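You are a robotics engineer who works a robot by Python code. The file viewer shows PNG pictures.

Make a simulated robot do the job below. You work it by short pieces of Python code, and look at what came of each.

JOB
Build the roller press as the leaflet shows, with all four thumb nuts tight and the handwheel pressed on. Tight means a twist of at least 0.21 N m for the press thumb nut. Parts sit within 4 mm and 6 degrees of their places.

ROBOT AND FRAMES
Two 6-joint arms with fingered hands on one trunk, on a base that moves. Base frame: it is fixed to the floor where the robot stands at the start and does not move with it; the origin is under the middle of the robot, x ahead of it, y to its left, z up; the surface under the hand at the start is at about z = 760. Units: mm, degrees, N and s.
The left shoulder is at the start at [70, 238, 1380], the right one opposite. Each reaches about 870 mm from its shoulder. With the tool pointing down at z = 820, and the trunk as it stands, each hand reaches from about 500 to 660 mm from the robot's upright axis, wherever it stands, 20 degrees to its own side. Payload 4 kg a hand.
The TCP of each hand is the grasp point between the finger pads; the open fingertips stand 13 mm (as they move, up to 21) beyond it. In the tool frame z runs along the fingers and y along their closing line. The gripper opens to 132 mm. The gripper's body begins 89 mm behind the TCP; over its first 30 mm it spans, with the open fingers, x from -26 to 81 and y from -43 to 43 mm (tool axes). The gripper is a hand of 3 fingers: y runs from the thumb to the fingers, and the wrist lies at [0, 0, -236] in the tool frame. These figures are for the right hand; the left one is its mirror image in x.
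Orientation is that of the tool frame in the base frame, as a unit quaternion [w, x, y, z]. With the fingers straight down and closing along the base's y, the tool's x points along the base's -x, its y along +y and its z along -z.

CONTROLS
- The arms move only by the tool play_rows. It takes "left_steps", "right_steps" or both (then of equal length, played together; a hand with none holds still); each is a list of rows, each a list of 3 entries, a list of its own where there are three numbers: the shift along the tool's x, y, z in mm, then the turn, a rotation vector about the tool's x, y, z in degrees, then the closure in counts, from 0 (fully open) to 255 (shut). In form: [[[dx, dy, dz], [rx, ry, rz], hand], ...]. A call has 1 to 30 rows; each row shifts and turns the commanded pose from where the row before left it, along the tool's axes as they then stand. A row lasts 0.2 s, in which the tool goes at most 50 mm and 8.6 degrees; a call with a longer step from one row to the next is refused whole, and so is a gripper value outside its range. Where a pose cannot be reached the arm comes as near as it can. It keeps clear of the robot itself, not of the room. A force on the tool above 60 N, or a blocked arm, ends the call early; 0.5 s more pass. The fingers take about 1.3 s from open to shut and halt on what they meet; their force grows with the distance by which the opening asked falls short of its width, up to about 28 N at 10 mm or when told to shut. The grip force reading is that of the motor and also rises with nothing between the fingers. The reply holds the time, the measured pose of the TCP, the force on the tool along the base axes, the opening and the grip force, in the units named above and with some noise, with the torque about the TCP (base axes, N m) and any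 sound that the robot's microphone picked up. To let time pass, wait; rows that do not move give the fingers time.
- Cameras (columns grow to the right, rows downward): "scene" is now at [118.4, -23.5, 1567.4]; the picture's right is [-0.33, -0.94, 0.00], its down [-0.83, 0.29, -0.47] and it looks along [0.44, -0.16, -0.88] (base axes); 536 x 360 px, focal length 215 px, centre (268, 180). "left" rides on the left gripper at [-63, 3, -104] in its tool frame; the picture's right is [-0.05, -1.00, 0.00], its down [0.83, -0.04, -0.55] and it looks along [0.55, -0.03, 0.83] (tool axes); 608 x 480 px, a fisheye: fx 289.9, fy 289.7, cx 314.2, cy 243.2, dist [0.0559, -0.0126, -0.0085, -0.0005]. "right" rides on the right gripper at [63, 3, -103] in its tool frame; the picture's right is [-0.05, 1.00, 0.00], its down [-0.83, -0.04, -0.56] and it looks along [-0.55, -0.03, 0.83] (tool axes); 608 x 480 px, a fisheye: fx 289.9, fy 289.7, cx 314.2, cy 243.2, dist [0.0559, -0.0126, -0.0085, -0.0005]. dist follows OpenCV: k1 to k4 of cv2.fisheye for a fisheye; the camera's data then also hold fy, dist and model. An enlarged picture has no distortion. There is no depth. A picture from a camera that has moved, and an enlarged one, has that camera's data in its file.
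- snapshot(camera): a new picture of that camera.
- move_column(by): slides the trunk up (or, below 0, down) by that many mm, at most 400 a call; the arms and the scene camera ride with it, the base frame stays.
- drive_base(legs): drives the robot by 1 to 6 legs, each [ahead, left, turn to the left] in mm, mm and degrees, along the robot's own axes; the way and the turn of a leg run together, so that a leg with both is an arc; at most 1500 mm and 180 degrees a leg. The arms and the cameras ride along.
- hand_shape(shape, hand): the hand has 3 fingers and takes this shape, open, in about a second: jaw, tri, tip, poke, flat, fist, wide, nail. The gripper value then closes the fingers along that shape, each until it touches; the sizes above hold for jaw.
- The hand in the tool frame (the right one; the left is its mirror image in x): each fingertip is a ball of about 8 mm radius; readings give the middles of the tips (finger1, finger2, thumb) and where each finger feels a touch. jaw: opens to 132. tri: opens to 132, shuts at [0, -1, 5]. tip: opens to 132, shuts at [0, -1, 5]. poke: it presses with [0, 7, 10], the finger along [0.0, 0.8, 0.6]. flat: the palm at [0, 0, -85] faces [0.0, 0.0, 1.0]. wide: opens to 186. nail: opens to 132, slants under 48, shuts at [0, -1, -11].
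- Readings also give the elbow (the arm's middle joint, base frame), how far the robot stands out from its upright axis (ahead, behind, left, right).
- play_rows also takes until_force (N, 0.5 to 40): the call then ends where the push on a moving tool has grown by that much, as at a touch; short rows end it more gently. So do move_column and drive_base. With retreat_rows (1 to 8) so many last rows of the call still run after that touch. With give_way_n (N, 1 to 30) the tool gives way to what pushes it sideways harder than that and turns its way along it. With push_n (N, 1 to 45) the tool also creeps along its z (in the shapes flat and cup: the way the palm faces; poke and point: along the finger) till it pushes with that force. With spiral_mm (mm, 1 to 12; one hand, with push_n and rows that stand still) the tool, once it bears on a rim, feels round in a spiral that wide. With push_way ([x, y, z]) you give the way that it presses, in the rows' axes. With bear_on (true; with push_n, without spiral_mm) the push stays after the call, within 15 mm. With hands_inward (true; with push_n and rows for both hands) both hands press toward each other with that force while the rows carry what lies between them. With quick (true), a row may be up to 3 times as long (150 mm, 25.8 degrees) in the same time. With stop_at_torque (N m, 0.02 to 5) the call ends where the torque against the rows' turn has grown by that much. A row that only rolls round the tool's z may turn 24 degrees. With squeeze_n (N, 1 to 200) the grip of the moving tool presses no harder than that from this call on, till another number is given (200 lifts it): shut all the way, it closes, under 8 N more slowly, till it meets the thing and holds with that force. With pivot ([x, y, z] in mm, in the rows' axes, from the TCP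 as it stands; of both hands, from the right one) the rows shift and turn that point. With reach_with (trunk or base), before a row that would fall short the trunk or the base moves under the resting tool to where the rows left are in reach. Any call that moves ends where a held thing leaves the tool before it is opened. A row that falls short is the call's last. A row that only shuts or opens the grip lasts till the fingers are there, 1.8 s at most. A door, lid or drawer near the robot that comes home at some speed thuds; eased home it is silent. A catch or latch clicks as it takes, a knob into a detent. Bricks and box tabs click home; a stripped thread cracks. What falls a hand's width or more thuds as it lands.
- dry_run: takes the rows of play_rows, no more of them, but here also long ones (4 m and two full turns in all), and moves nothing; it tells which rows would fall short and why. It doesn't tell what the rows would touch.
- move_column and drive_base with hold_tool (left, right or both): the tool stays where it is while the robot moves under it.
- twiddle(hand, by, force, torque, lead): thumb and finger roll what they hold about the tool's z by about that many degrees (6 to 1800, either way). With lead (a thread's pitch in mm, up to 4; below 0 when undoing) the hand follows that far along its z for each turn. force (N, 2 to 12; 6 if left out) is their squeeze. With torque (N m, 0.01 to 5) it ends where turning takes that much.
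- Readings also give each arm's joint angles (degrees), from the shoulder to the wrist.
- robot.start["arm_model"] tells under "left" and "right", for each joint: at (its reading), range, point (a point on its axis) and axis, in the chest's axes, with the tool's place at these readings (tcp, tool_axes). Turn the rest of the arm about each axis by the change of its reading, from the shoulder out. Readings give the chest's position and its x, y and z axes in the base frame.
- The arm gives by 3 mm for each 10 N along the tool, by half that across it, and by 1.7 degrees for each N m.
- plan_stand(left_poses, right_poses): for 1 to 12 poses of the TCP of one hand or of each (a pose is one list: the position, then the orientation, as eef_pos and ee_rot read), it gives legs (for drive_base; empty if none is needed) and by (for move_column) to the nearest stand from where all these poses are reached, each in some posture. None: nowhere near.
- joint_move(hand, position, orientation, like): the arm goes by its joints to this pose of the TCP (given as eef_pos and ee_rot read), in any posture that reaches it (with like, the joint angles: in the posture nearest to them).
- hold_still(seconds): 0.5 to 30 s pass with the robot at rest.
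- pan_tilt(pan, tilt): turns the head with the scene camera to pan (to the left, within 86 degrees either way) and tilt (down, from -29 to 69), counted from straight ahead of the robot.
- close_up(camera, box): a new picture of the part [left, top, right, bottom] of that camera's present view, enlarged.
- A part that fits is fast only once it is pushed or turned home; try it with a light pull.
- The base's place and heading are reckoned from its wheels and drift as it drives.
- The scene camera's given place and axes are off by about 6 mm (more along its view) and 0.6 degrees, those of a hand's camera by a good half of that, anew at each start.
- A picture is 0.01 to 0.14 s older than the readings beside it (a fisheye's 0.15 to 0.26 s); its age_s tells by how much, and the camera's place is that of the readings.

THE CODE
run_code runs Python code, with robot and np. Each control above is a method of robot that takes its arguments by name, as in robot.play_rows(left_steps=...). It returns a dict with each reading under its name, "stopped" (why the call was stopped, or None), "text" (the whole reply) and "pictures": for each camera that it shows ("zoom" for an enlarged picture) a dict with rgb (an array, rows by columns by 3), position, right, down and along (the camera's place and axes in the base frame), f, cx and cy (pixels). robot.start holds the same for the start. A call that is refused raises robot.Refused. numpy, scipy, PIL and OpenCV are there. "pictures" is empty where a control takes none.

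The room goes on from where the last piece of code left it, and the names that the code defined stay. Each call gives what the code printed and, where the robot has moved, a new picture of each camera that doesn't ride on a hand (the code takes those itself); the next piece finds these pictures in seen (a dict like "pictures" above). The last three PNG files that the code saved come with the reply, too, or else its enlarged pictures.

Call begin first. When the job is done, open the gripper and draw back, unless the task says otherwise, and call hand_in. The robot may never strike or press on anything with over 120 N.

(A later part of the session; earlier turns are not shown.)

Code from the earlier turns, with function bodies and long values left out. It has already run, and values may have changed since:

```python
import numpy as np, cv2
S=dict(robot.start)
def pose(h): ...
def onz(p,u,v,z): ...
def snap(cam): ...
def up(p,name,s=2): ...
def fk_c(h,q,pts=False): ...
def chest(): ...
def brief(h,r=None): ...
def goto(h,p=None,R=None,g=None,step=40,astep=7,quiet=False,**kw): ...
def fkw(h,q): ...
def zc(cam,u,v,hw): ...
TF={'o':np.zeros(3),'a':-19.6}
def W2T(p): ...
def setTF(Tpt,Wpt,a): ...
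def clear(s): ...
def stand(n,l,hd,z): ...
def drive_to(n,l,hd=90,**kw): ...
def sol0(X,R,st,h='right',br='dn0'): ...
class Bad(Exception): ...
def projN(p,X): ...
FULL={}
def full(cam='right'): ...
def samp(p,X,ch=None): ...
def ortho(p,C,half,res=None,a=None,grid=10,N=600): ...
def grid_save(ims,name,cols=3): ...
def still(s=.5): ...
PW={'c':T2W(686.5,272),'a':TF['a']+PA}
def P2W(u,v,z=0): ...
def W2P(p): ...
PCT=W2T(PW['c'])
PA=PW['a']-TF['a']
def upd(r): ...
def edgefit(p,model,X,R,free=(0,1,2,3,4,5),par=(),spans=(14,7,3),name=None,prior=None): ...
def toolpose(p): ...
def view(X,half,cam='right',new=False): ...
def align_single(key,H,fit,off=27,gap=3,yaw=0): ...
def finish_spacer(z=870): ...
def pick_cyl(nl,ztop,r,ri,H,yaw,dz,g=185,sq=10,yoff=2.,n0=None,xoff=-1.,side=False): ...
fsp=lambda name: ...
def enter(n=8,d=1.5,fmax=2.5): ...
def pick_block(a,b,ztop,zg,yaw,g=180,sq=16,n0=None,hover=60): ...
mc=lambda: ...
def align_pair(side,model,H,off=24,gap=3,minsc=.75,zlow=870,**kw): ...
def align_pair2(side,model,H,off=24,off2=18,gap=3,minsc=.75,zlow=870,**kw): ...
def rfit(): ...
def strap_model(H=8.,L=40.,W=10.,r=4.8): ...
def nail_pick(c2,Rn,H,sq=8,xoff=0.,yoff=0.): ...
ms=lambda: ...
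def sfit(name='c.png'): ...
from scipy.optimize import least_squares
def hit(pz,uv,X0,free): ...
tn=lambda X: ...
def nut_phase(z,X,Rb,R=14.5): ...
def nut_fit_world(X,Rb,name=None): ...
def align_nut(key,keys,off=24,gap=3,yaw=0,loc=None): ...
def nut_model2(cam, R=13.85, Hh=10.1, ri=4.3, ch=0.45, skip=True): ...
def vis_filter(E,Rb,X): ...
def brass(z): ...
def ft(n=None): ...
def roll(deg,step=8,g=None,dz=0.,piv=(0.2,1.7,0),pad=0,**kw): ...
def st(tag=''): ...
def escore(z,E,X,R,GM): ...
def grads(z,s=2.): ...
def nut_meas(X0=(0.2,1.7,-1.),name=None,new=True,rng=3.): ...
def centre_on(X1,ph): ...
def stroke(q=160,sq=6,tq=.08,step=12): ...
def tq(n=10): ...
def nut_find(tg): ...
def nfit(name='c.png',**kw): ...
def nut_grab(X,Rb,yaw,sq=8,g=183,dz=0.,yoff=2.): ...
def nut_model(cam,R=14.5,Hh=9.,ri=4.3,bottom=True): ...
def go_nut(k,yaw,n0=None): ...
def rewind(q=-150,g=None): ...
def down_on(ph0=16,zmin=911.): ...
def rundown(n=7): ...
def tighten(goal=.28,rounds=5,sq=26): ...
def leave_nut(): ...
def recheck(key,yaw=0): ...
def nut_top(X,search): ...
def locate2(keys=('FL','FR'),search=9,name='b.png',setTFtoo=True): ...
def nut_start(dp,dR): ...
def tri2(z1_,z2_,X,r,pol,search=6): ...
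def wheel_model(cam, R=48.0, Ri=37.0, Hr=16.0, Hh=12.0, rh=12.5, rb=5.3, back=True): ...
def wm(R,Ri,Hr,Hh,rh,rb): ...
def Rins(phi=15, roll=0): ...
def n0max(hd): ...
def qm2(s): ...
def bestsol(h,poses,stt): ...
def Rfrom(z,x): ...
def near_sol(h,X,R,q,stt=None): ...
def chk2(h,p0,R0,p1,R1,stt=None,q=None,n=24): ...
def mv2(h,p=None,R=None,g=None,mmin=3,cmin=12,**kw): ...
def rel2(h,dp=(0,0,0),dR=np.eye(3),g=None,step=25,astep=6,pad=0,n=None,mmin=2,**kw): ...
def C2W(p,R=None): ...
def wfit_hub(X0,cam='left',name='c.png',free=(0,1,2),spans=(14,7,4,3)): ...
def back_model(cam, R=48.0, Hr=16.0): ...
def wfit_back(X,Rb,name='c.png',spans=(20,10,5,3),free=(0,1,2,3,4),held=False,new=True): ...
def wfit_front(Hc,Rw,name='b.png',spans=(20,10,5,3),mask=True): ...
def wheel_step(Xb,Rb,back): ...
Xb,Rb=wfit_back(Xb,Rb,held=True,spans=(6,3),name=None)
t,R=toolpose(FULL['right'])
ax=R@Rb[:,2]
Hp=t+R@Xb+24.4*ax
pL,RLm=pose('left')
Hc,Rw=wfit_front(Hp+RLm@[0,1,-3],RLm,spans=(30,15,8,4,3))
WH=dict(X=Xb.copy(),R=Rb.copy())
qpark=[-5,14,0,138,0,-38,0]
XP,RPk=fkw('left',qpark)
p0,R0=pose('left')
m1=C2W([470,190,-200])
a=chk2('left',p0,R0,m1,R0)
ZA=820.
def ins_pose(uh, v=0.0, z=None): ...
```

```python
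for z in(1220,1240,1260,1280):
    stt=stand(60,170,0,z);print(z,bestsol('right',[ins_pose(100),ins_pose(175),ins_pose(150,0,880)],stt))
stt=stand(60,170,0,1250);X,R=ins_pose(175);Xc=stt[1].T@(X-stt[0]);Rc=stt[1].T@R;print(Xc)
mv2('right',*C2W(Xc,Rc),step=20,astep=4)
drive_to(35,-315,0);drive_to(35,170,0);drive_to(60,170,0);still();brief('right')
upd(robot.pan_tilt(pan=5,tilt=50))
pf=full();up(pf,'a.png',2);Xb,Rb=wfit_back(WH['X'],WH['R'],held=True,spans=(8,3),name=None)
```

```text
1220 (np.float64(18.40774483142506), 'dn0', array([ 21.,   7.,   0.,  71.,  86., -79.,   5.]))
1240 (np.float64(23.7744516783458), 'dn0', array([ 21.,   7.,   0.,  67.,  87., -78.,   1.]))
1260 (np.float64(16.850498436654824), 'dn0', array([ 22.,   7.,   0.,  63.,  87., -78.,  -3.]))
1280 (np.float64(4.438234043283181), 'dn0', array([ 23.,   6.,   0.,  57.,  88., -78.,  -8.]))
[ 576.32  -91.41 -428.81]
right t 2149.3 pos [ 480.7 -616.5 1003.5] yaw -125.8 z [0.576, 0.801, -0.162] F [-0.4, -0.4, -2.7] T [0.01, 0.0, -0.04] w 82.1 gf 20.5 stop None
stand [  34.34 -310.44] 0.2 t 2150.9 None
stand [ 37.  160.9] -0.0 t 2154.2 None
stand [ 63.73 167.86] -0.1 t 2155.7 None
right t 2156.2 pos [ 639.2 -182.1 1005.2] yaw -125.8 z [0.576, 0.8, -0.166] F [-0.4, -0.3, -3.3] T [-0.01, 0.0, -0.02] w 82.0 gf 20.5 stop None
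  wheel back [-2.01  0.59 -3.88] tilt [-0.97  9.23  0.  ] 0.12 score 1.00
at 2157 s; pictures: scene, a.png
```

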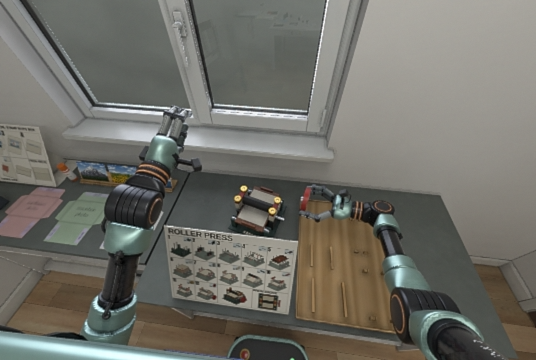

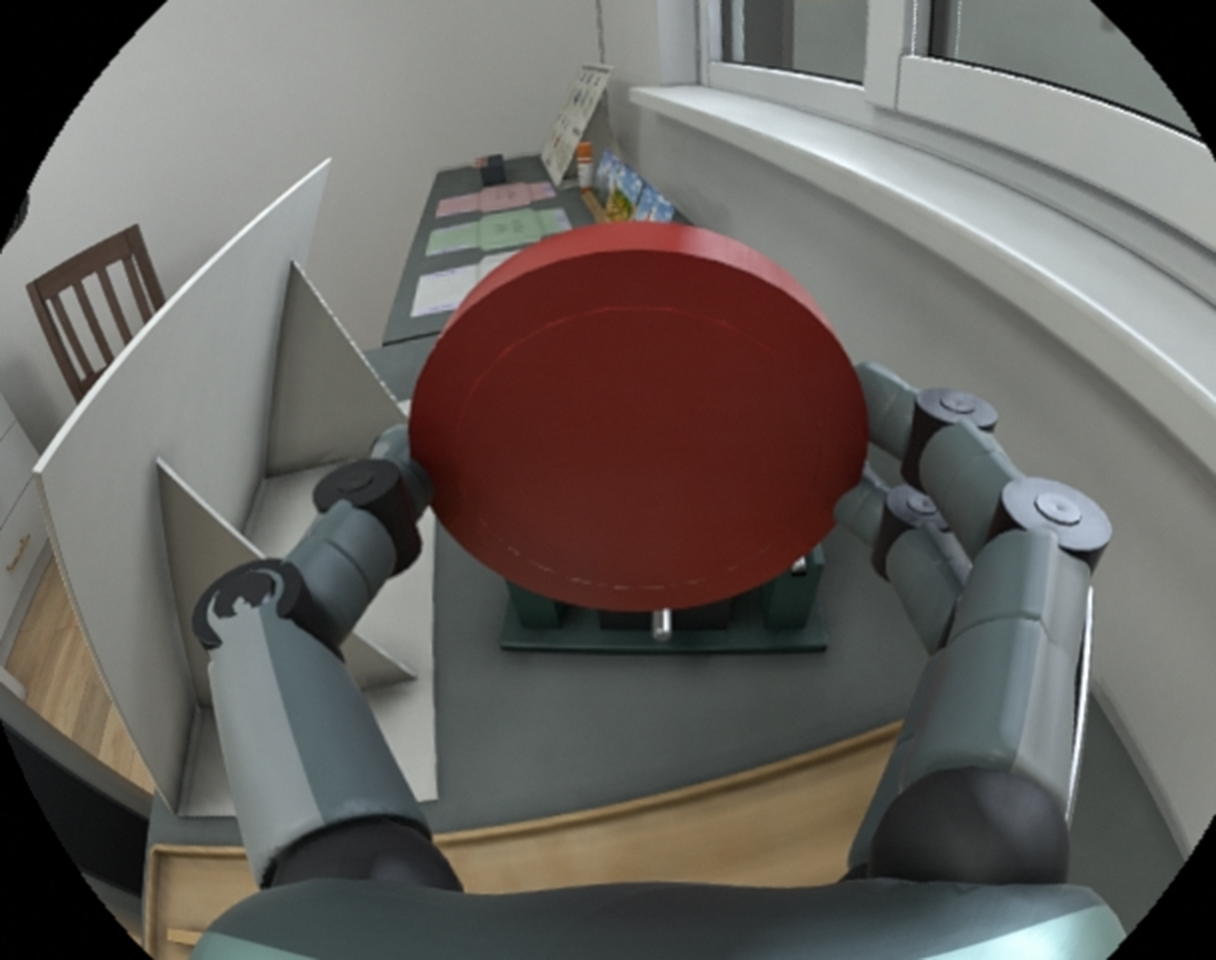

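```python
zs_=zc('scene',257,208,38);up(zs_,'a.png',2)
a=zs_['rgb'].astype(int);m=((a[...,0]>150)&(a[...,1]>110)&(a[...,2]<.62*a[...,1])).astype(np.uint8);n_,lab,stats,cen=cv2.connectedComponentsWithStats(m)
for i in range(1,n_):
    if stats[i,4]>150: print(stats[i],W2P(onz(zs_,*cen[i],911.)))
def hitz(pz,uv,X0):
    X0=np.array(X0,float);s=least_squares(lambda v:projN(pz,np.r_[v,X0[2]])-np.array(uv),X0[:2]);return np.r_[s.x,X0[2]]
pf=FULL['right']
print('shaft',W2P(hitz(pf,(661/2,634/2),P2W(120,0,820))),'base corners',W2P(hitz(pf,(502/2,644/2),P2W(95,-100,768))),W2P(hitz(pf,(826/2,646/2),P2W(95,100,768))))
up(view(P2W(105,0,800),120),'b.png',2)
```

```text
[192  78  22  20 191] [-78.15  35.09 911.  ]
[162 123  30  25 500] [-76.43 -18.5  911.  ]
[351 130  30  26 456] [ 80.15  30.21 911.  ]
[324 180  33  28 576] [ 77.44 -25.58 911.  ]
shaft [116.93   4.93 820.  ] base corners [ 91.11 -98.58 768.  ] [ 98.13 109.21 768.  ]
at 2157 s; pictures: a.png, b.png
```

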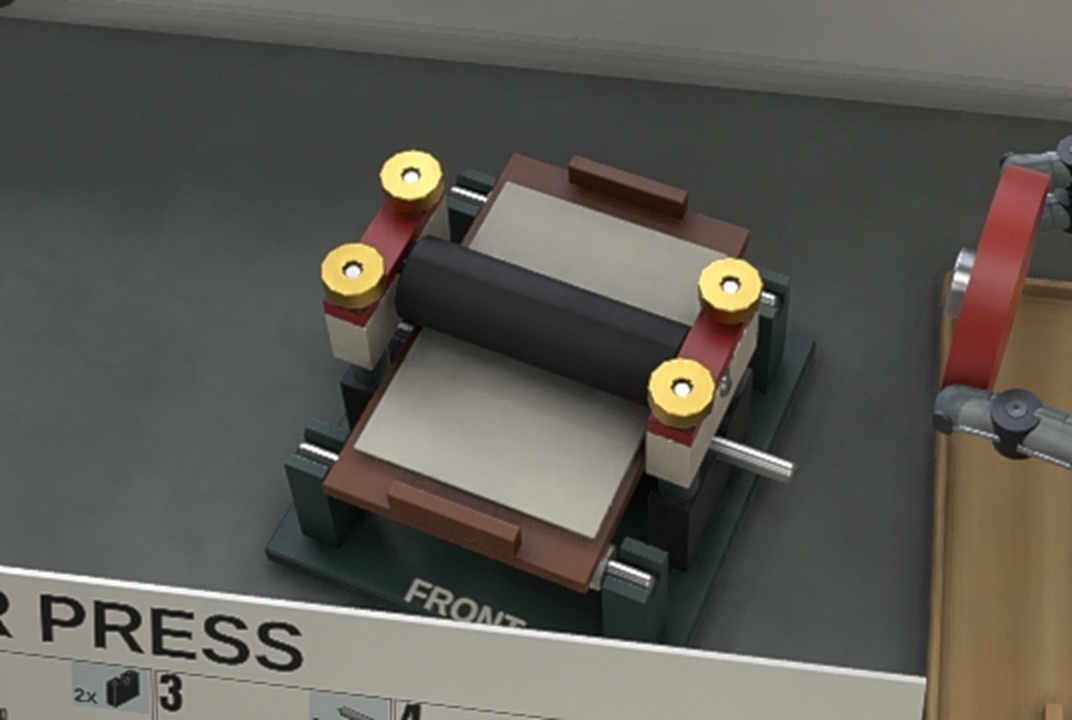

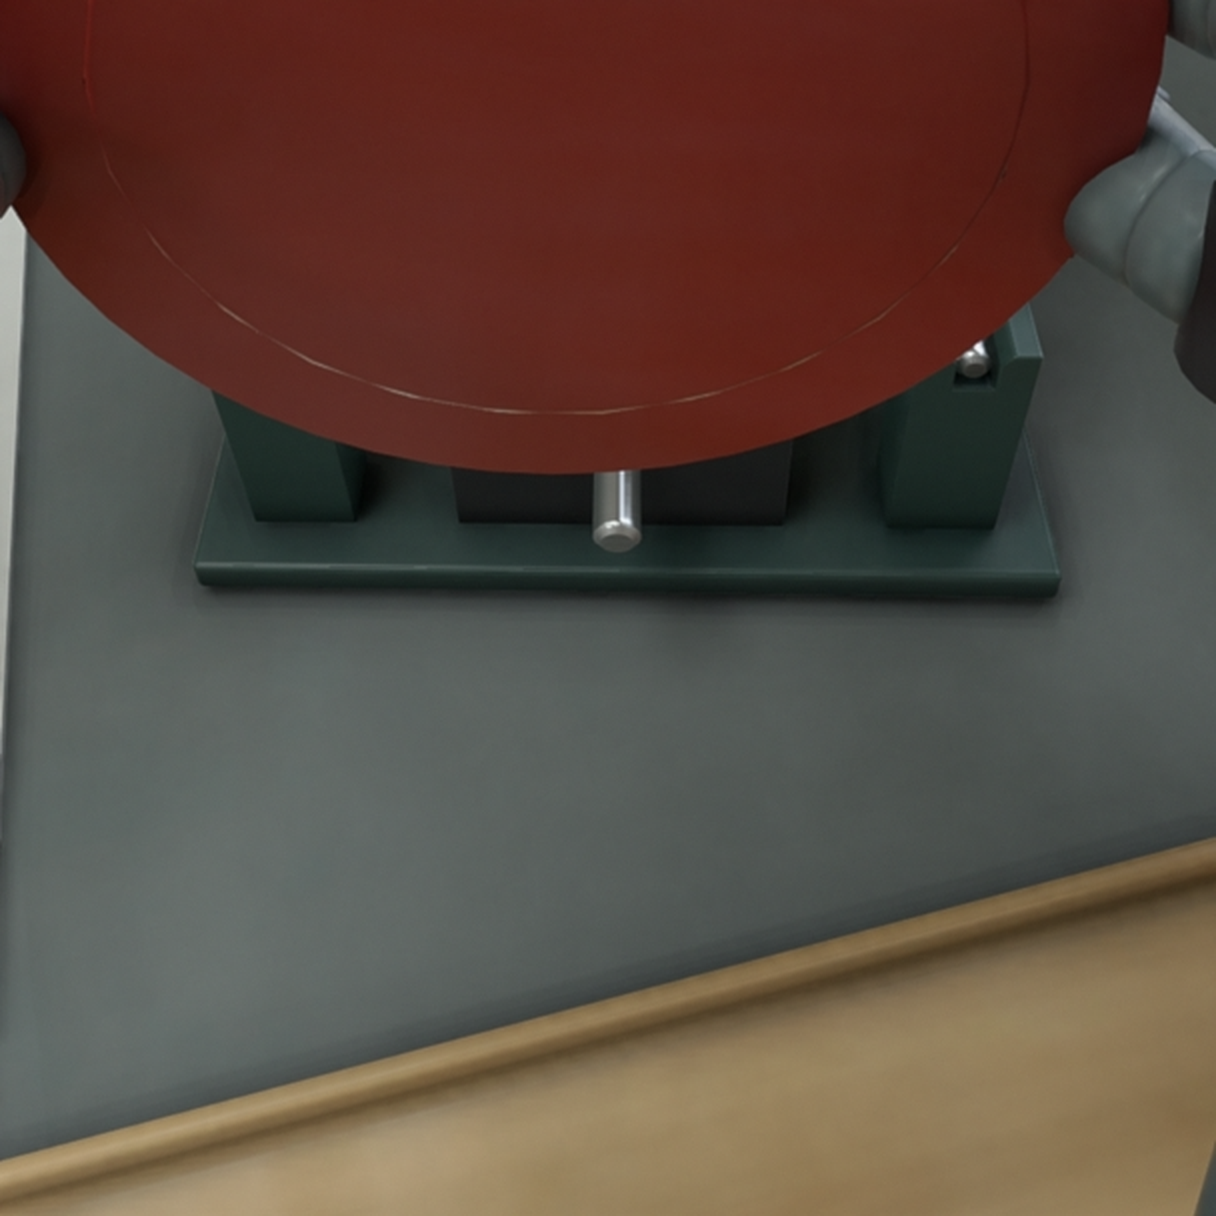

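```python
c=P2W(0,5.2,0);PW['c']=c;PW['a']-=2.0;setTF(PCT,PW['c'],PW['a']-PA)
def shaft_model(cam):
    # origin: middle of the end face; x along +u, y along +v, z up
    E=[]
    for a in np.radians(np.arange(0,360,15)): E.append((np.array([0,3.5*np.cos(a),3.5*np.sin(a)]),np.array([0,-np.sin(a),np.cos(a)])))
    D=np.hypot(cam[1],cam[2]);a0=np.arctan2(cam[2],cam[1]);da=np.arccos(5/D)
    for s in(-1,1):
        a=a0+s*da
        for x in np.linspace(-2.5,-14,8): E.append((np.array([x,5*np.cos(a),5*np.sin(a)]),np.array([1.,0,0])))
    return E
def RU(): return np.c_[P2W(1,0,0)-P2W(0,0,0),P2W(0,1,0)-P2W(0,0,0),[0,0,1]]
def shaft_obs(X,n=4,rng=6.):
    out=[];im=None
    for i in range(n):
        still();pf=full();z=view(X,16);Ru=RU();cam=Ru.T@(z['position']-X);E=shaft_model(cam);d=cam/np.linalg.norm(cam);e1=Ru@np.cross(d,[0,1,0]);e1/=np.linalg.norm(e1);e2=np.cross(Ru@d,e1)
        GM=grads(z,4.);g=np.arange(-rng,rng+.1,.4) if i==0 else np.arange(-2.4,2.5,.4)
        sc,X1=max(((escore(z,E,X+a*e1+b*e2,Ru,GM),X+a*e1+b*e2) for a in g for b in g),key=lambda r:r[0])
        X1,_,_,e=edgefit(z,lambda:E,X1,Ru,free=(0,1),spans=(10,6,4))
        if i==0:
            im=z['rgb'].copy()
            for q in projN(z,np.array([e_[0] for e_ in E])@Ru.T+X1): cv2.circle(im,(int(q[0]),int(q[1])),3,(255,0,0),-1)
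            X=X1
        out.append((z['position'].copy(),X1))
    print('  shaft',[W2P(o[1]).round(1) for o in out]);return out,cv2.resize(im,(400,400))
def tri_rays(obs):
    A=np.zeros((3,3));b=np.zeros(3)
    for o,X in obs:
        d=(X-o)/np.linalg.norm(X-o);M=np.eye(3)-np.outer(d,d);A+=M;b+=M@o
    return np.linalg.solve(A,b)
upd(robot.move_column(by=float(1340-S['chest position'][2]),until_force=5));brief('right')
OBS=[];ims=[];XS=P2W(119,0,820)
for (uh,v,z) in[(112,0,915),(112,-45,905),(112,45,905),(112,0,950)]:
    X,R=ins_pose(uh,v,z)
    if pose('right')[0][2]<900: raise Bad('low')
    mv2('right',X,R,step=15,astep=3,quiet=True,until_force=5)
    if S['stopped']: raise Bad('touch')
    o,im=shaft_obs(XS);OBS.append(o);ims.append(im)
grid_save(ims,'b.png',4);XS=tri_rays(sum(OBS,[]));print(W2P(XS));up(FULL['right'],'a.png',1.5)
```

```text
right t 2163.6 pos [ 638.9 -182.   910.9] yaw -125.8 z [0.576, 0.801, -0.162] F [0.0, 0.0, -2.2] T [0.03, -0.03, 0.0] w 82.0 gf 20.2 stop None
  shaft [array([118.3,   6.2, 820.3]), array([118.3,   6.3, 820.3]), array([118.3,   6.3, 820.3]), array([118.2,   6.2, 820.3])]
  shaft [array([120. ,   5. , 820.4]), array([120. ,   4.9, 820.4]), array([120. ,   4.9, 820.4]), array([120. ,   4.9, 820.4])]
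Traceback (most recent call last):
  File "code196", line 35, in <module>
    mv2('right',X,R,step=15,astep=3,quiet=True,until_force=5)
    ~~~^^^^^^^^^^^^^^^^^^^^^^^^^^^^^^^^^^^^^^^^^^^^^^^^^^^^^^
  File "code175", line 15, in mv2
    if mm<mmin or cc<cmin or jump>25: raise Bad('margin %.1f clear %.0f jump %.0f q %s'%(mm,cc,jump,q.round()))
                                      ^^^^^^^^^^^^^^^^^^^^^^^^^^^^^^^^^^^^^^^^^^^^^^^^^^^^^^^^^^^^^^^^^^^^^^^^^
Bad: margin -99.0 clear 0 jump 999 q [ 42.   3.   0.  19.  90. -74. -28.]
at 2173 s; pictures: scene, 3208_zoom.png, 3211_zoom.png, 3214_zoom.png
```

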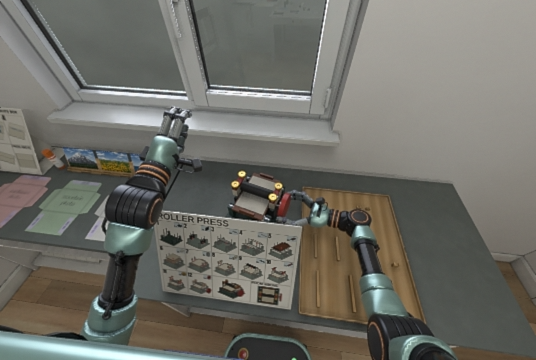

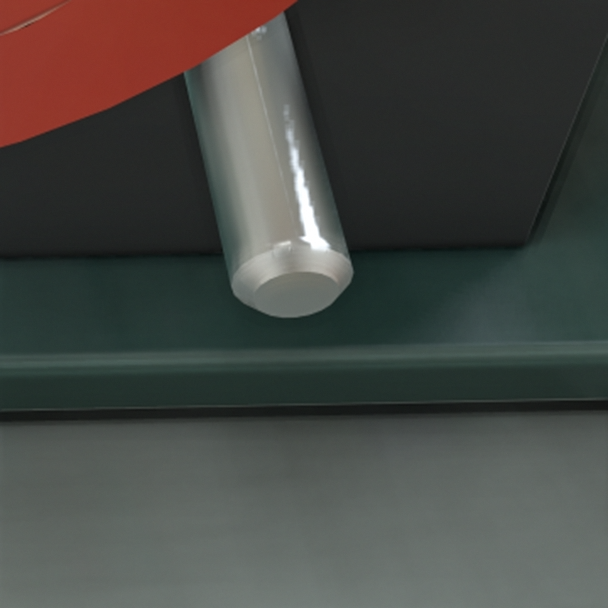

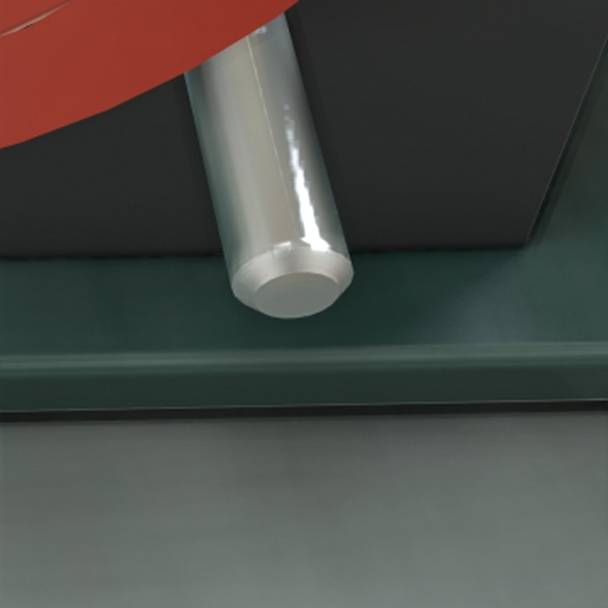

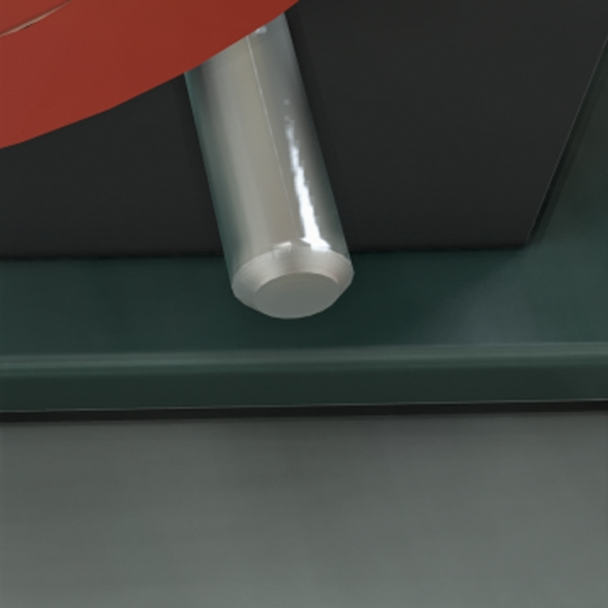

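```python
import inspect
print(WH); print(PW); print(ZA); print(XS)
brief('right')
```

```text
{'X': array([-1.85,  0.72, -3.89]), 'R': array([[ 0.99, -0.  ,  0.16],
       [-0.  ,  1.  ,  0.02],
       [-0.16, -0.02,  0.99]])}
{'c': array([758.8 , -29.01,   0.  ]), 'a': np.float64(-39.07723909647964), 'z': np.float64(905.2075628400013)}
820.0
[ 683.78 -121.39  820.  ]
right t 2173.1 pos [ 639.9 -104.5  908.3] yaw -128.3 z [0.612, 0.774, -0.162] F [0.2, -0.1, -2.4] T [-0.03, -0.02, 0.0] w 82.2 gf 20.0 stop None
at 2173 s; pictures: none, as the robot has not moved
```

```python
from PIL import Image
a=snap('scene');b=snap('right')
Image.fromarray(a['rgb']).resize((1072,720)).save('a.png');Image.fromarray(b['rgb']).save('b.png')
print({k:v for k,v in S.items() if k not in('text',)})
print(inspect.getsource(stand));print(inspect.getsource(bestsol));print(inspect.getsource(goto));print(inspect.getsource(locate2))
```

```text
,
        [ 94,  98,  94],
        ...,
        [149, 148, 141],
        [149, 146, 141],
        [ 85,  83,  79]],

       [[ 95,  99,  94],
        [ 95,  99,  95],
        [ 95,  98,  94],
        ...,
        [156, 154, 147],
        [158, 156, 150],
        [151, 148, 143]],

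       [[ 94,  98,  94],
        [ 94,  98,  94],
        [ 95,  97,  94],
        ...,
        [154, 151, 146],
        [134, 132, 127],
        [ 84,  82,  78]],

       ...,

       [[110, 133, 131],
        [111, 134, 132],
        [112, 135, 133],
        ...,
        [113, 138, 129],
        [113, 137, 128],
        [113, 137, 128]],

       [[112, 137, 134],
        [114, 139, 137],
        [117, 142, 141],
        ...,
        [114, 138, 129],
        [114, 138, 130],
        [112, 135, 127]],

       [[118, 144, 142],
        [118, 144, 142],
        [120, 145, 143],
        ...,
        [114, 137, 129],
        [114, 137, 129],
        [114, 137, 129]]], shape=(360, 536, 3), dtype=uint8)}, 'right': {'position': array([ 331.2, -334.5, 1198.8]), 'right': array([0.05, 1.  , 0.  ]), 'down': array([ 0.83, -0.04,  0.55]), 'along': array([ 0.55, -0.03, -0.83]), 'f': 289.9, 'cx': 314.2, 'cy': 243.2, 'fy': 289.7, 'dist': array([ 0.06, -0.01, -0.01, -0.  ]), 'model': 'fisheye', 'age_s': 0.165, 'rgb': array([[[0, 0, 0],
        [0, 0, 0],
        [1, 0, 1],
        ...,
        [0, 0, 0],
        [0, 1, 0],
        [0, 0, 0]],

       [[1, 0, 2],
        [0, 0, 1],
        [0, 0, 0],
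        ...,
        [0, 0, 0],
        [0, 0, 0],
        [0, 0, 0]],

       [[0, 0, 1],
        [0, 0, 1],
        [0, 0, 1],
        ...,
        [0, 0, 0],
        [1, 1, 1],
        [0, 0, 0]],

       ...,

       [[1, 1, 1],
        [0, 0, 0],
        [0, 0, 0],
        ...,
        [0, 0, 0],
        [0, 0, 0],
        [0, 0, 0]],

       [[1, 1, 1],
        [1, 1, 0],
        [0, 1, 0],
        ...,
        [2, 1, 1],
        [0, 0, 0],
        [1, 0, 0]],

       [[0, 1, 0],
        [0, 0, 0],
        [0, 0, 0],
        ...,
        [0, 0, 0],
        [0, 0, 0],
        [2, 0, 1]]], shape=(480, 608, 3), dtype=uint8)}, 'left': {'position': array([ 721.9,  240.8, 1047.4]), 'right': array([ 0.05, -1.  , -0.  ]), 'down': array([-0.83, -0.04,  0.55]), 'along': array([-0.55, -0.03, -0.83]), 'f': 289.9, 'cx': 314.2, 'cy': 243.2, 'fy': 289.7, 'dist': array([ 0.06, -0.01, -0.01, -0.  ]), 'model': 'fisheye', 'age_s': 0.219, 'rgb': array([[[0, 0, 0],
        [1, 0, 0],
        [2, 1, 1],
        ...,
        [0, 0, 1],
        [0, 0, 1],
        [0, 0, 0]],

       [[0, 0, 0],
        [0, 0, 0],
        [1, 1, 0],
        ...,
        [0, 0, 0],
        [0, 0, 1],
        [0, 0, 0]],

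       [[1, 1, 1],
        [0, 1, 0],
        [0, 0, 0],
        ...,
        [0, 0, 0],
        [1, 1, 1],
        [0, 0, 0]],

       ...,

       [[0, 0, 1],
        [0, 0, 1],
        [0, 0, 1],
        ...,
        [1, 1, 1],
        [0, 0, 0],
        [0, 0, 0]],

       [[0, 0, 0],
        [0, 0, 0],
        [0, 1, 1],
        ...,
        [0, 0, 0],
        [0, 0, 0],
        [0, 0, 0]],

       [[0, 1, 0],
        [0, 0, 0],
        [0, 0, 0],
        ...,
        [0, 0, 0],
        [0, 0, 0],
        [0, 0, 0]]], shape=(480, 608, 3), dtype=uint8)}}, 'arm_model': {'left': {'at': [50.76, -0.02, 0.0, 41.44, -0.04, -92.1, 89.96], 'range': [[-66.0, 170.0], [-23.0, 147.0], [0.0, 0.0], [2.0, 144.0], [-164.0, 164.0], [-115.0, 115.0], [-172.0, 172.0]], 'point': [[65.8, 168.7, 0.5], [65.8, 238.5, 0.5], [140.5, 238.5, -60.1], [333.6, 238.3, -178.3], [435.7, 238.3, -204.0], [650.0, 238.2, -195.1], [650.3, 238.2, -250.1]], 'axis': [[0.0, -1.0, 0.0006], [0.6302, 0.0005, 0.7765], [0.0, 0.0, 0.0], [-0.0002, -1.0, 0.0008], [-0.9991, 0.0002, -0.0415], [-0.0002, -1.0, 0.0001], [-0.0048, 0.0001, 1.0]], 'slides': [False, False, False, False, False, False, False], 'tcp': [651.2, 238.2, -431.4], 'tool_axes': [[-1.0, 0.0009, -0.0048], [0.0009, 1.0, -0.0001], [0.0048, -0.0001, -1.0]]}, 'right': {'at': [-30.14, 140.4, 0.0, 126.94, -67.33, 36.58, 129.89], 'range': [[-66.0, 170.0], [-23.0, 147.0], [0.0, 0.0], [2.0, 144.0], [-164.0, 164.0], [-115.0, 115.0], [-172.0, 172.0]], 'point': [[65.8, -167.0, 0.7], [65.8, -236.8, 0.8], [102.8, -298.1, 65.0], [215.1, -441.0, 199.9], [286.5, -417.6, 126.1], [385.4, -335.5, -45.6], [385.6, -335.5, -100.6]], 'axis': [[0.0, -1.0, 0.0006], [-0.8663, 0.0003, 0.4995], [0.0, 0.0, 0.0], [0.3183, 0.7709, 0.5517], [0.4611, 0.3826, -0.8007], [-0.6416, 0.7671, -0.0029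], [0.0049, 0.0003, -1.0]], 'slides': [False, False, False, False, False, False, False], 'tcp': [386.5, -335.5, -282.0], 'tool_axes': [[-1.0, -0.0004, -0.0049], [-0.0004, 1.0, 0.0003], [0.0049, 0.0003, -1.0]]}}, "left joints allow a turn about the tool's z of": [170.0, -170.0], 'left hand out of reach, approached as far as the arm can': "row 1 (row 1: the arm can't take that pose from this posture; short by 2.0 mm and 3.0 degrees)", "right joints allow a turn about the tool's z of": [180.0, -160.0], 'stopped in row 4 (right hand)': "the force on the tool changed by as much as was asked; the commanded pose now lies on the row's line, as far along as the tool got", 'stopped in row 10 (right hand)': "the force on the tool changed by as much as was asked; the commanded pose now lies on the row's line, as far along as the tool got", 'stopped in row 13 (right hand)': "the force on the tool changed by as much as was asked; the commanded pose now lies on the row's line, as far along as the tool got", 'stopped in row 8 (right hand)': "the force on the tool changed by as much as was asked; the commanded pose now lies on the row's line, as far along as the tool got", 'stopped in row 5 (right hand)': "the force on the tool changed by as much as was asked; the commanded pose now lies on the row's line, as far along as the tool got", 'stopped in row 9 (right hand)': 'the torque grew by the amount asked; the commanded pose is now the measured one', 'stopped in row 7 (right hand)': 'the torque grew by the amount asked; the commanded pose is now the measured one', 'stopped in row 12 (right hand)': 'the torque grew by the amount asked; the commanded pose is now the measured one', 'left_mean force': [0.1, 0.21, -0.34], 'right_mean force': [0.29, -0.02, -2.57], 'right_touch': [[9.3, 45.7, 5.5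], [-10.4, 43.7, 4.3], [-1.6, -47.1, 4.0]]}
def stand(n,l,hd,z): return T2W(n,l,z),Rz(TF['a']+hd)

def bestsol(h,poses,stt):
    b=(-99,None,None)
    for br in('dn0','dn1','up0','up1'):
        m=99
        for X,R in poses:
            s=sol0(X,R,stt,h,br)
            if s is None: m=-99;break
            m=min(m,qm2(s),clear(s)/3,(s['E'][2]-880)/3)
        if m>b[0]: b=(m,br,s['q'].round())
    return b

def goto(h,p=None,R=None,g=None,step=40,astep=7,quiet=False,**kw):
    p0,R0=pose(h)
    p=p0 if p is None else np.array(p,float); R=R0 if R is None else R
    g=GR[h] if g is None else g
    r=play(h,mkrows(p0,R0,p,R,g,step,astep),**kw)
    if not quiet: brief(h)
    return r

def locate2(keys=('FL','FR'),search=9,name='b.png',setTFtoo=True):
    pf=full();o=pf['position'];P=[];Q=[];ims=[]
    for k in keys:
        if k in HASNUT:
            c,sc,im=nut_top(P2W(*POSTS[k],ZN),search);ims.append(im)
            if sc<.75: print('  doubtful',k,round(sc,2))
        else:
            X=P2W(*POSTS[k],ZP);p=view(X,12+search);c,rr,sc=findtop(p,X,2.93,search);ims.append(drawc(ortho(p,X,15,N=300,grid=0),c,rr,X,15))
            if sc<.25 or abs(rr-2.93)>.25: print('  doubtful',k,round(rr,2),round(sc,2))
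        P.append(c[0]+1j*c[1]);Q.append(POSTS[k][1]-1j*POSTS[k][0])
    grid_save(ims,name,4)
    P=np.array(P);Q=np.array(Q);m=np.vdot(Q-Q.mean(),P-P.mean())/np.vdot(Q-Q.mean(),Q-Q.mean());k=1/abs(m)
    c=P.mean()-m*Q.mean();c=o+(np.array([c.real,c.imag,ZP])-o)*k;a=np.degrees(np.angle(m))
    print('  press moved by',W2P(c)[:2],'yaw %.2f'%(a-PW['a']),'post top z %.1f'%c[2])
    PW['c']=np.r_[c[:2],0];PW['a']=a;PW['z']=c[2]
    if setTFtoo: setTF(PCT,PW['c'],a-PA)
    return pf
at 2173 s; pictures: a.png, b.png
```

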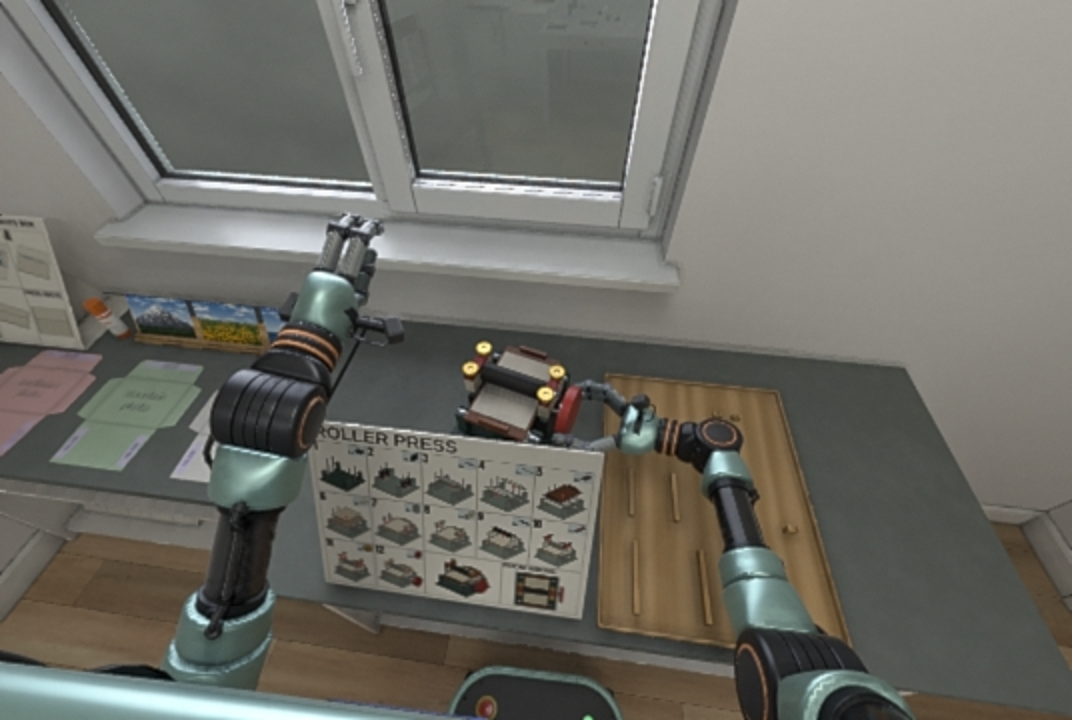

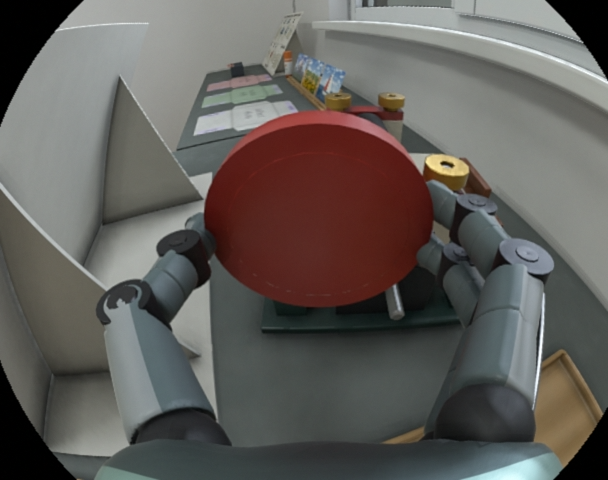

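```python
mv2('right',*ins_pose(125,0,910),step=20)
print([ (k,S[k]) for k in S if 'chest' in k or 'trunk' in k or 'column' in k])
x,y,h=S['robot x, y, heading'];print(W2T([x,y,0]),h-TF['a'])
n0,l0=W2T([x,y,0])[:2]
for z in(1220,1240,1260,1280,1300):
    stt=stand(n0,l0,h-TF['a'],z)
    print(z,[bestsol('right',[ins_pose(*a)],stt)[:2] for a in[(125,0,910),(112,30,900),(112,45,900),(140,0,820),(104,5,820),(90,5,820)]])
```

```text
right t 2174.1 pos [ 668.2 -140.1  909.4] yaw -127.6 z [0.601, 0.781, -0.17] F [-0.4, 0.1, -2.4] T [0.02, 0.01, -0.05] w 81.8 gf 19.7 stop None
[('trunk travel left (down, up)', [-786.0, 154.0]), ('chest position', [141.0, 117.3, 1341.6]), ('chest axes', [[0.9275, -0.3739, -0.0026], [0.3739, 0.9275, -0.0001], [0.0025, -0.0009, 1.0]])]
[ 62.32 147.23   0.  ] 1.877239096479638
1220 [(np.float64(17.029551796284522), 'dn0'), (np.float64(22.835410032070133), 'dn0'), (np.float64(26.117833088554804), 'dn0'), (np.float64(17.826787760604287), 'dn0'), (np.float64(20.486476771318696), 'dn0'), (np.float64(21.43352781586998), 'dn0')]
1240 [(np.float64(23.589395281606055), 'dn0'), (np.float64(25.631263429307296), 'dn0'), (np.float64(25.99950408832342), 'dn0'), (np.float64(25.579166399124613), 'dn0'), (np.float64(23.78531579811046), 'dn0'), (np.float64(22.388977091687796), 'dn0')]
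1260 [(np.float64(26.32791053709699), 'dn0'), (np.float64(25.52411049664643), 'dn0'), (np.float64(25.881043676118807), 'dn0'), (np.float64(26.394930903093844), 'dn0'), (np.float64(20.1926404323819), 'dn0'), (np.float64(18.06300317932208), 'dn0')]
1280 [(np.float64(26.179151038034668), 'dn0'), (np.float64(25.417835385412047), 'dn0'), (np.float64(24.77283705121547), 'dn0'), (np.float64(18.011672773777953), 'dn0'), (np.float64(9.719819625710333), 'dn0'), (np.float64(6.466270942835418), 'dn0')]
1300 [(np.float64(26.03360239333537), 'dn0'), (np.float64(24.959219581891176), 'dn0'), (np.float64(17.396367964176612), 'dn0'), (np.float64(5.624666307459094), 'dn0'), (-99, None), (-99, None)]
at 2174 s; pictures: scene
```

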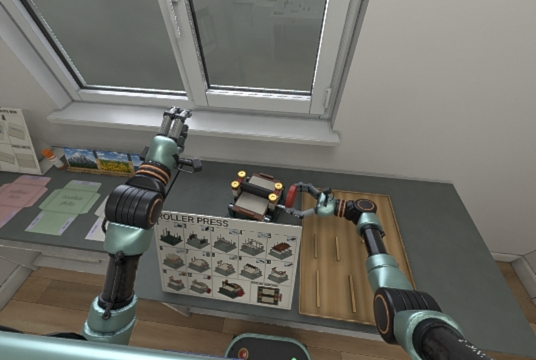

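```python
print([(k,S[k]) for k in S if 'elbow' in k]); print('L elbow T',W2T(S['left_elbow']),'R elbow',W2T(S['right_elbow']),'Ltcp',W2T(pose('left')[0]))
upd(robot.move_column(by=-50,hold_tool='right'));brief('right');print(S['chest position'],W2T(S['left_elbow']),W2T(S['right_elbow']))
```

```text
[('left_elbow', [316.2, 379.6, 1027.7]), ('right_elbow', [251.7, -203.3, 1058.2])]
L elbow T [ 118.17  461.31 1027.7 ] R elbow [ 295.13  -97.81 1058.2 ] Ltcp [ 609.68  421.68 1233.2 ]
right t 2175.6 pos [ 668.3 -140.1  909.8] yaw -127.9 z [0.605, 0.777, -0.173] F [-1.3, 0.6, -1.1] T [0.01, -0.03, -0.02] w 81.7 gf 19.5 stop None
[140.6, 115.4, 1292.3] [115.15 458.99 975.9 ] [ 275.71  -98.64 1002.1 ]
at 2176 s; pictures: scene
```

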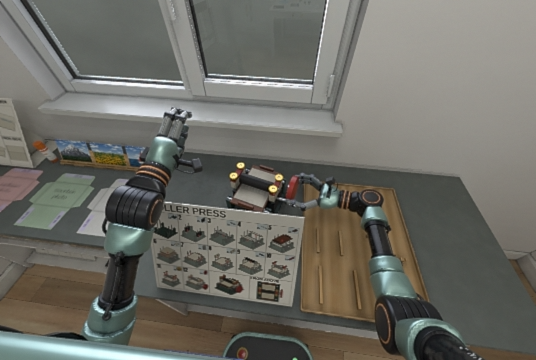

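```python
upd(robot.move_column(by=-45,hold_tool='right'));brief('right');print(S['chest position'],W2T(pose('left')[0]),S['left_wrist_force'])
OBS=[];ims=[];XS=P2W(119,5,820)
for a in[(112,5,905),(112,45,900),(112,-30,900)]:
    mv2('right',*ins_pose(*a),step=20)
    o,im=shaft_obs(XS,n=1);OBS+=o;ims.append(im)
grid_save(ims,'b.png',3)
X=tri_rays(OBS);print('tri',W2P(X))
Image.fromarray(FULL['right']['rgb']).save('a.png')
```

```text
right t 2177.0 pos [ 666.9 -139.3  910.8] yaw -127.8 z [0.605, 0.778, -0.172] F [0.1, 0.2, -1.6] T [0.03, -0.02, 0.01] w 81.6 gf 20.3 stop None
[138.8, 117.2, 1246.4] [ 607.48  420.7  1137.6 ] [0.4, -0.4, -0.1]
right t 2178.3 pos [ 679.1 -135.7  905.7] yaw -128.3 z [0.611, 0.775, -0.163] F [-0.1, -0.9, -2.2] T [-0.01, -0.01, 0.0] w 81.3 gf 19.9 stop None
  shaft [array([119.5,   5.2, 819.6])]
right t 2179.7 pos [ 709.7 -159.   902.2] yaw -128.0 z [0.608, 0.778, -0.161] F [0.6, 0.5, -2.2] T [-0.01, 0.02, 0.01] w 81.0 gf 20.5 stop None
  shaft [array([120.1,   4.6, 819.4])]
right t 2181.4 pos [ 650.5 -112.9  901.5] yaw -128.1 z [0.609, 0.777, -0.162] F [0.1, 0.5, -2.8] T [-0.01, -0.03, 0.01] w 81.0 gf 20.2 stop None
  shaft [array([120. ,   6. , 819.5])]
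tri [121.73   5.36 822.41]
at 2182 s; pictures: scene, b.png, a.png
```

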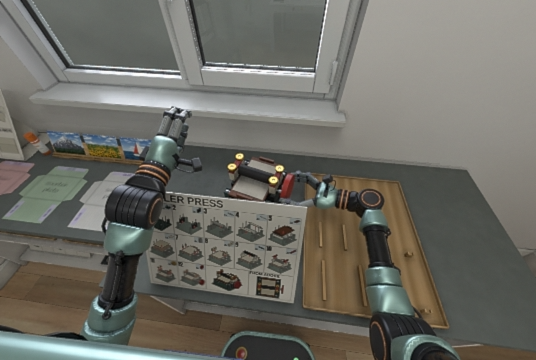

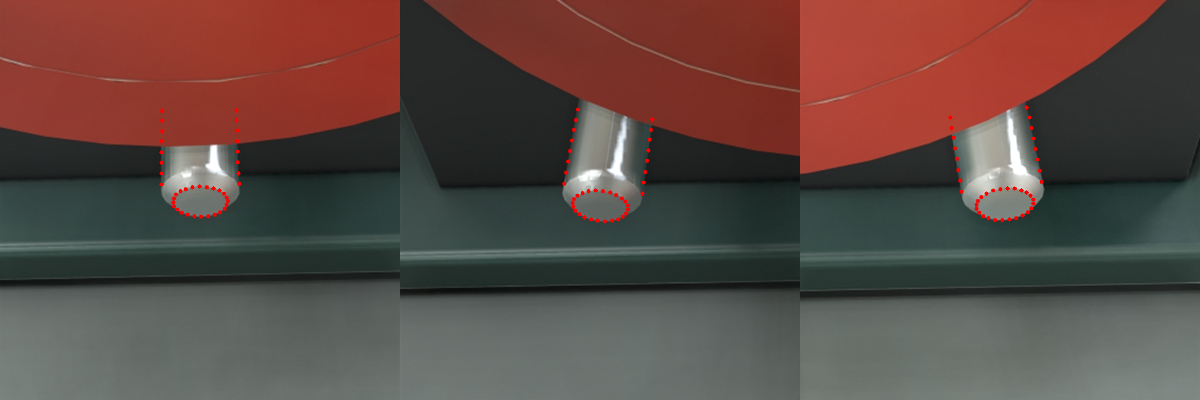

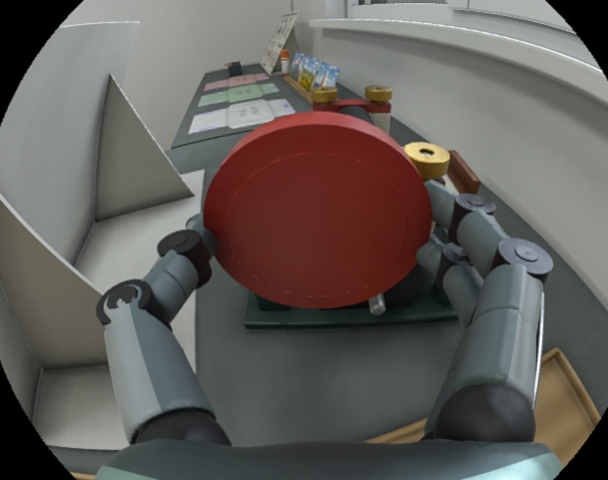

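```python
still();X,Rb=wfit_back(WH['X'],WH['R'],held=True,spans=(10,5,3),name='c.png')
pf=FULL['right']
z=view(P2W(95,5,760),75)
Image.fromarray(z['rgb']).save('a.png');print(z['rgb'].shape)
print(S['right_touch'] if 'right_touch' in S else None, S['right_width'])
```

```text
  wheel back [-2.32 -0.13 -3.8 ] tilt [-0.82  7.28  0.  ] 0.05 score 1.00
(608, 608, 3)
[[9.0, 44.9, 6.2], [-9.8, 43.3, 4.7], [-2.3, -48.0, 3.6]] 81.0
at 2182 s; pictures: scene, c.png, a.png
```

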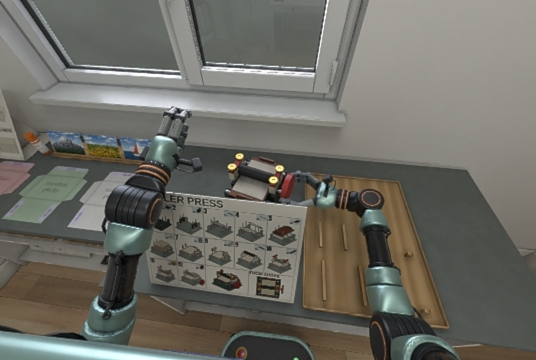

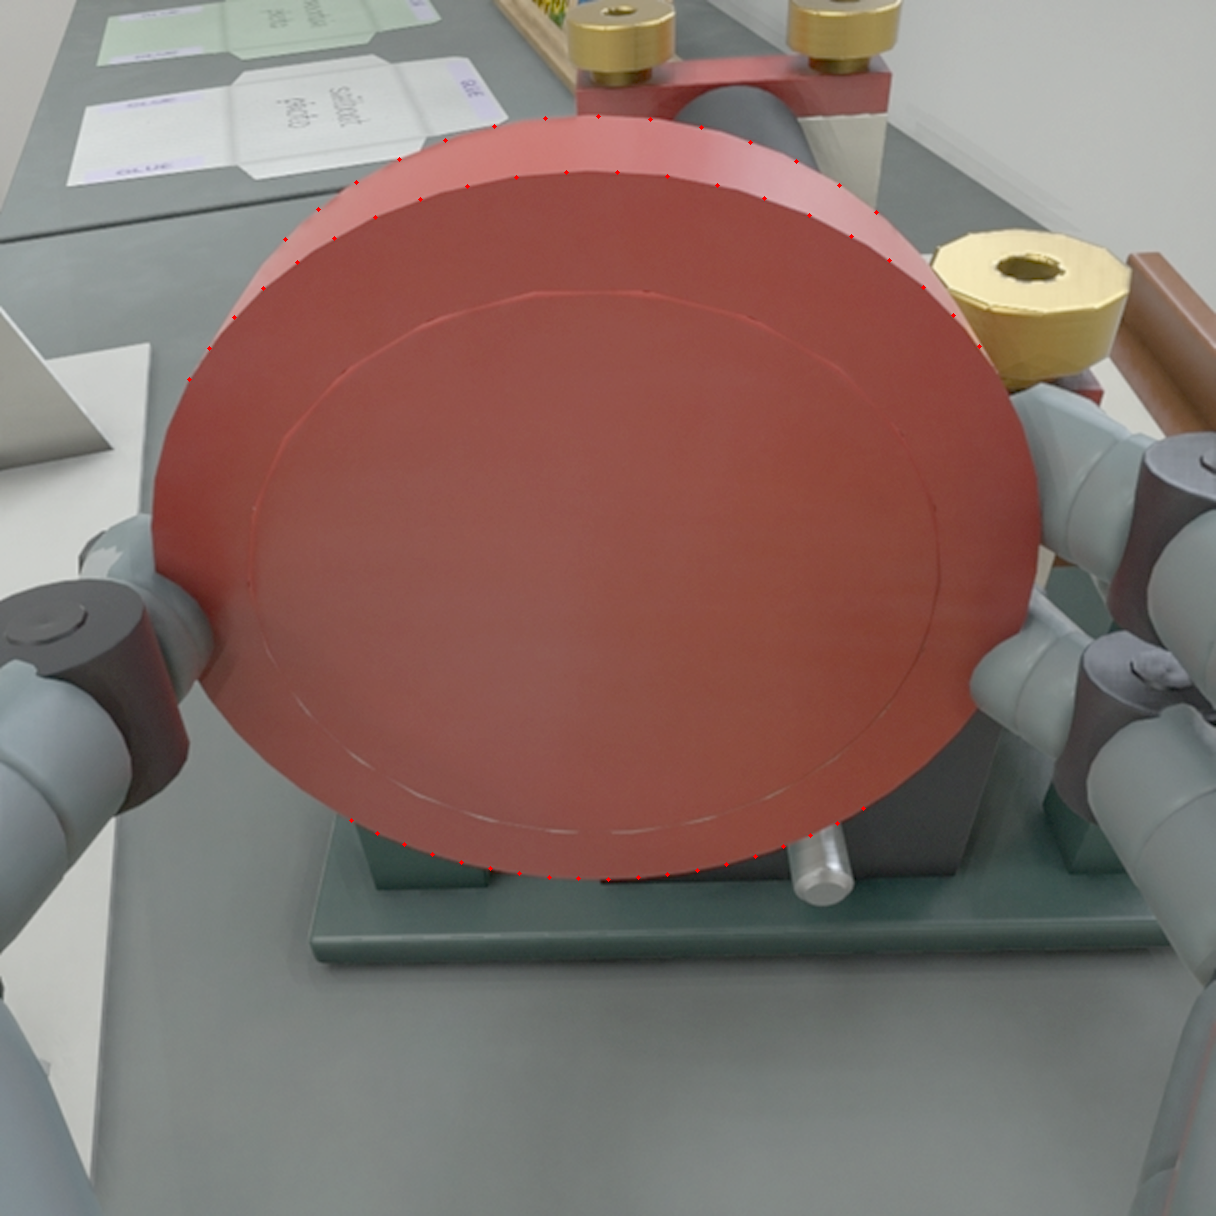

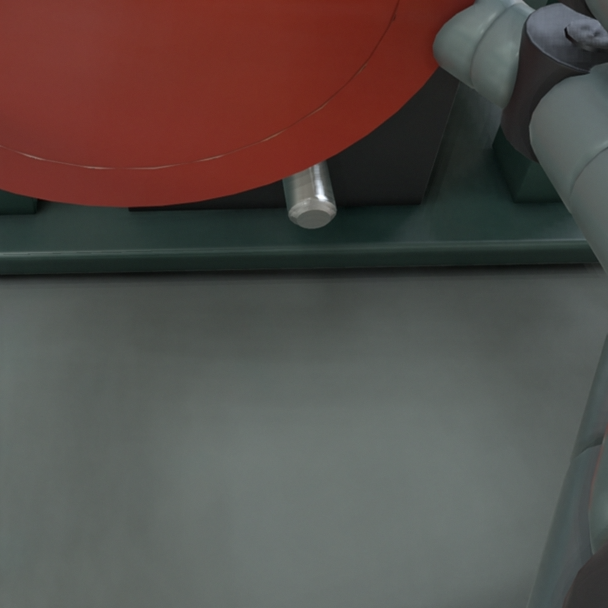

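```python
WH['X']=X;WH['R']=Rb
def edge_yaw(zz=760,u0=95,v0=5,half=70):
    z=view(P2W(u0,v0,zz),half+8);vs=np.arange(v0-half,v0+half-5,4.);us=np.arange(u0-14,u0+16,.2)
    P=np.array([[P2W(u,v,zz) for u in us] for v in vs]);I=samp(z,P).mean(-1)
    return z,us,vs,I
z,us,vs,I=edge_yaw()
from scipy.ndimage import gaussian_filter
import matplotlib
G=np.gradient(gaussian_filter(I,(0,2)),axis=1)
ue=us[np.argmin(G,1)];uu=us[np.argmax(G,1)]
print(ue.round(1));print(uu.round(1))
for q in(ue,uu):
    c=np.polyfit(vs,q,1);r=q-np.polyval(c,vs);k=abs(r)<2*r.std()+.1;c=np.polyfit(vs[k],q[k],1);print('slope deg',np.degrees(c[0]),'u at v=5',np.polyval(c,5))
Image.fromarray(ortho(z,P2W(95,5,760),75,a=PW['a']+90)).save('a.png')
```

```text
Traceback (most recent call last):
  File "code203", line 8, in <module>
    import matplotlib
ModuleNotFoundError: No module named 'matplotlib'
at 2182 s; pictures: 3241_zoom.png
```

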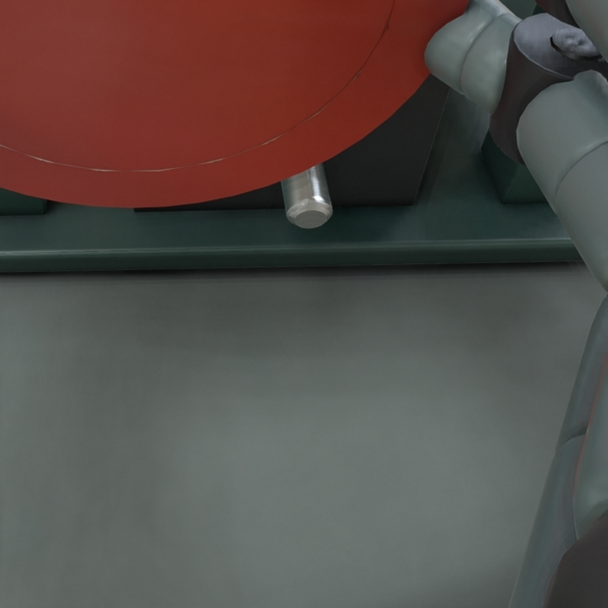

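```python
z,us,vs,I=edge_yaw(u0=85)
G=np.gradient(gaussian_filter(I,(0,2)),axis=1)
ue=us[np.argmin(G,1)];uu=us[np.argmax(G,1)]
print(ue.round(1));print(uu.round(1))
for q in(ue,uu):
    c=np.polyfit(vs,q,1);r=q-np.polyval(c,vs);k=abs(r)<2*r.std()+.1;c=np.polyfit(vs[k],q[k],1);print('slope deg',np.degrees(c[0]),'u at v=5',np.polyval(c,5))
Image.fromarray(ortho(z,P2W(95,5,760),75,a=PW['a']+90)).save('a.png')
```

```text
[91.4 72.2 73.  91.4 91.4 91.4 91.2 91.2 75.4 75.2 75.2 74.6 74.2 73.4 72.6 71.8 91.2 91.2 91.2 80.  78.6 83.6 81.  92.  92.  91.  91.  91.6 91.
 90.8 91.  91.6 91.6 91.6]
[89.6 89.6 98.4 98.4 98.4 98.4 98.6 98.6 77.  77.  77.  77.  77.  77.  98.4 99.4 99.4 99.4 99.6 77.8 74.6 99.6 74.8 99.4 99.4 99.4 99.4 99.4 99.4
 99.4 99.4 98.  99.2 88.4]
slope deg 4.68170861475889 u at v=5 85.25625668449221
slope deg 3.1107800229143194 u at v=5 92.44658517952668
at 2182 s; pictures: a.png
```

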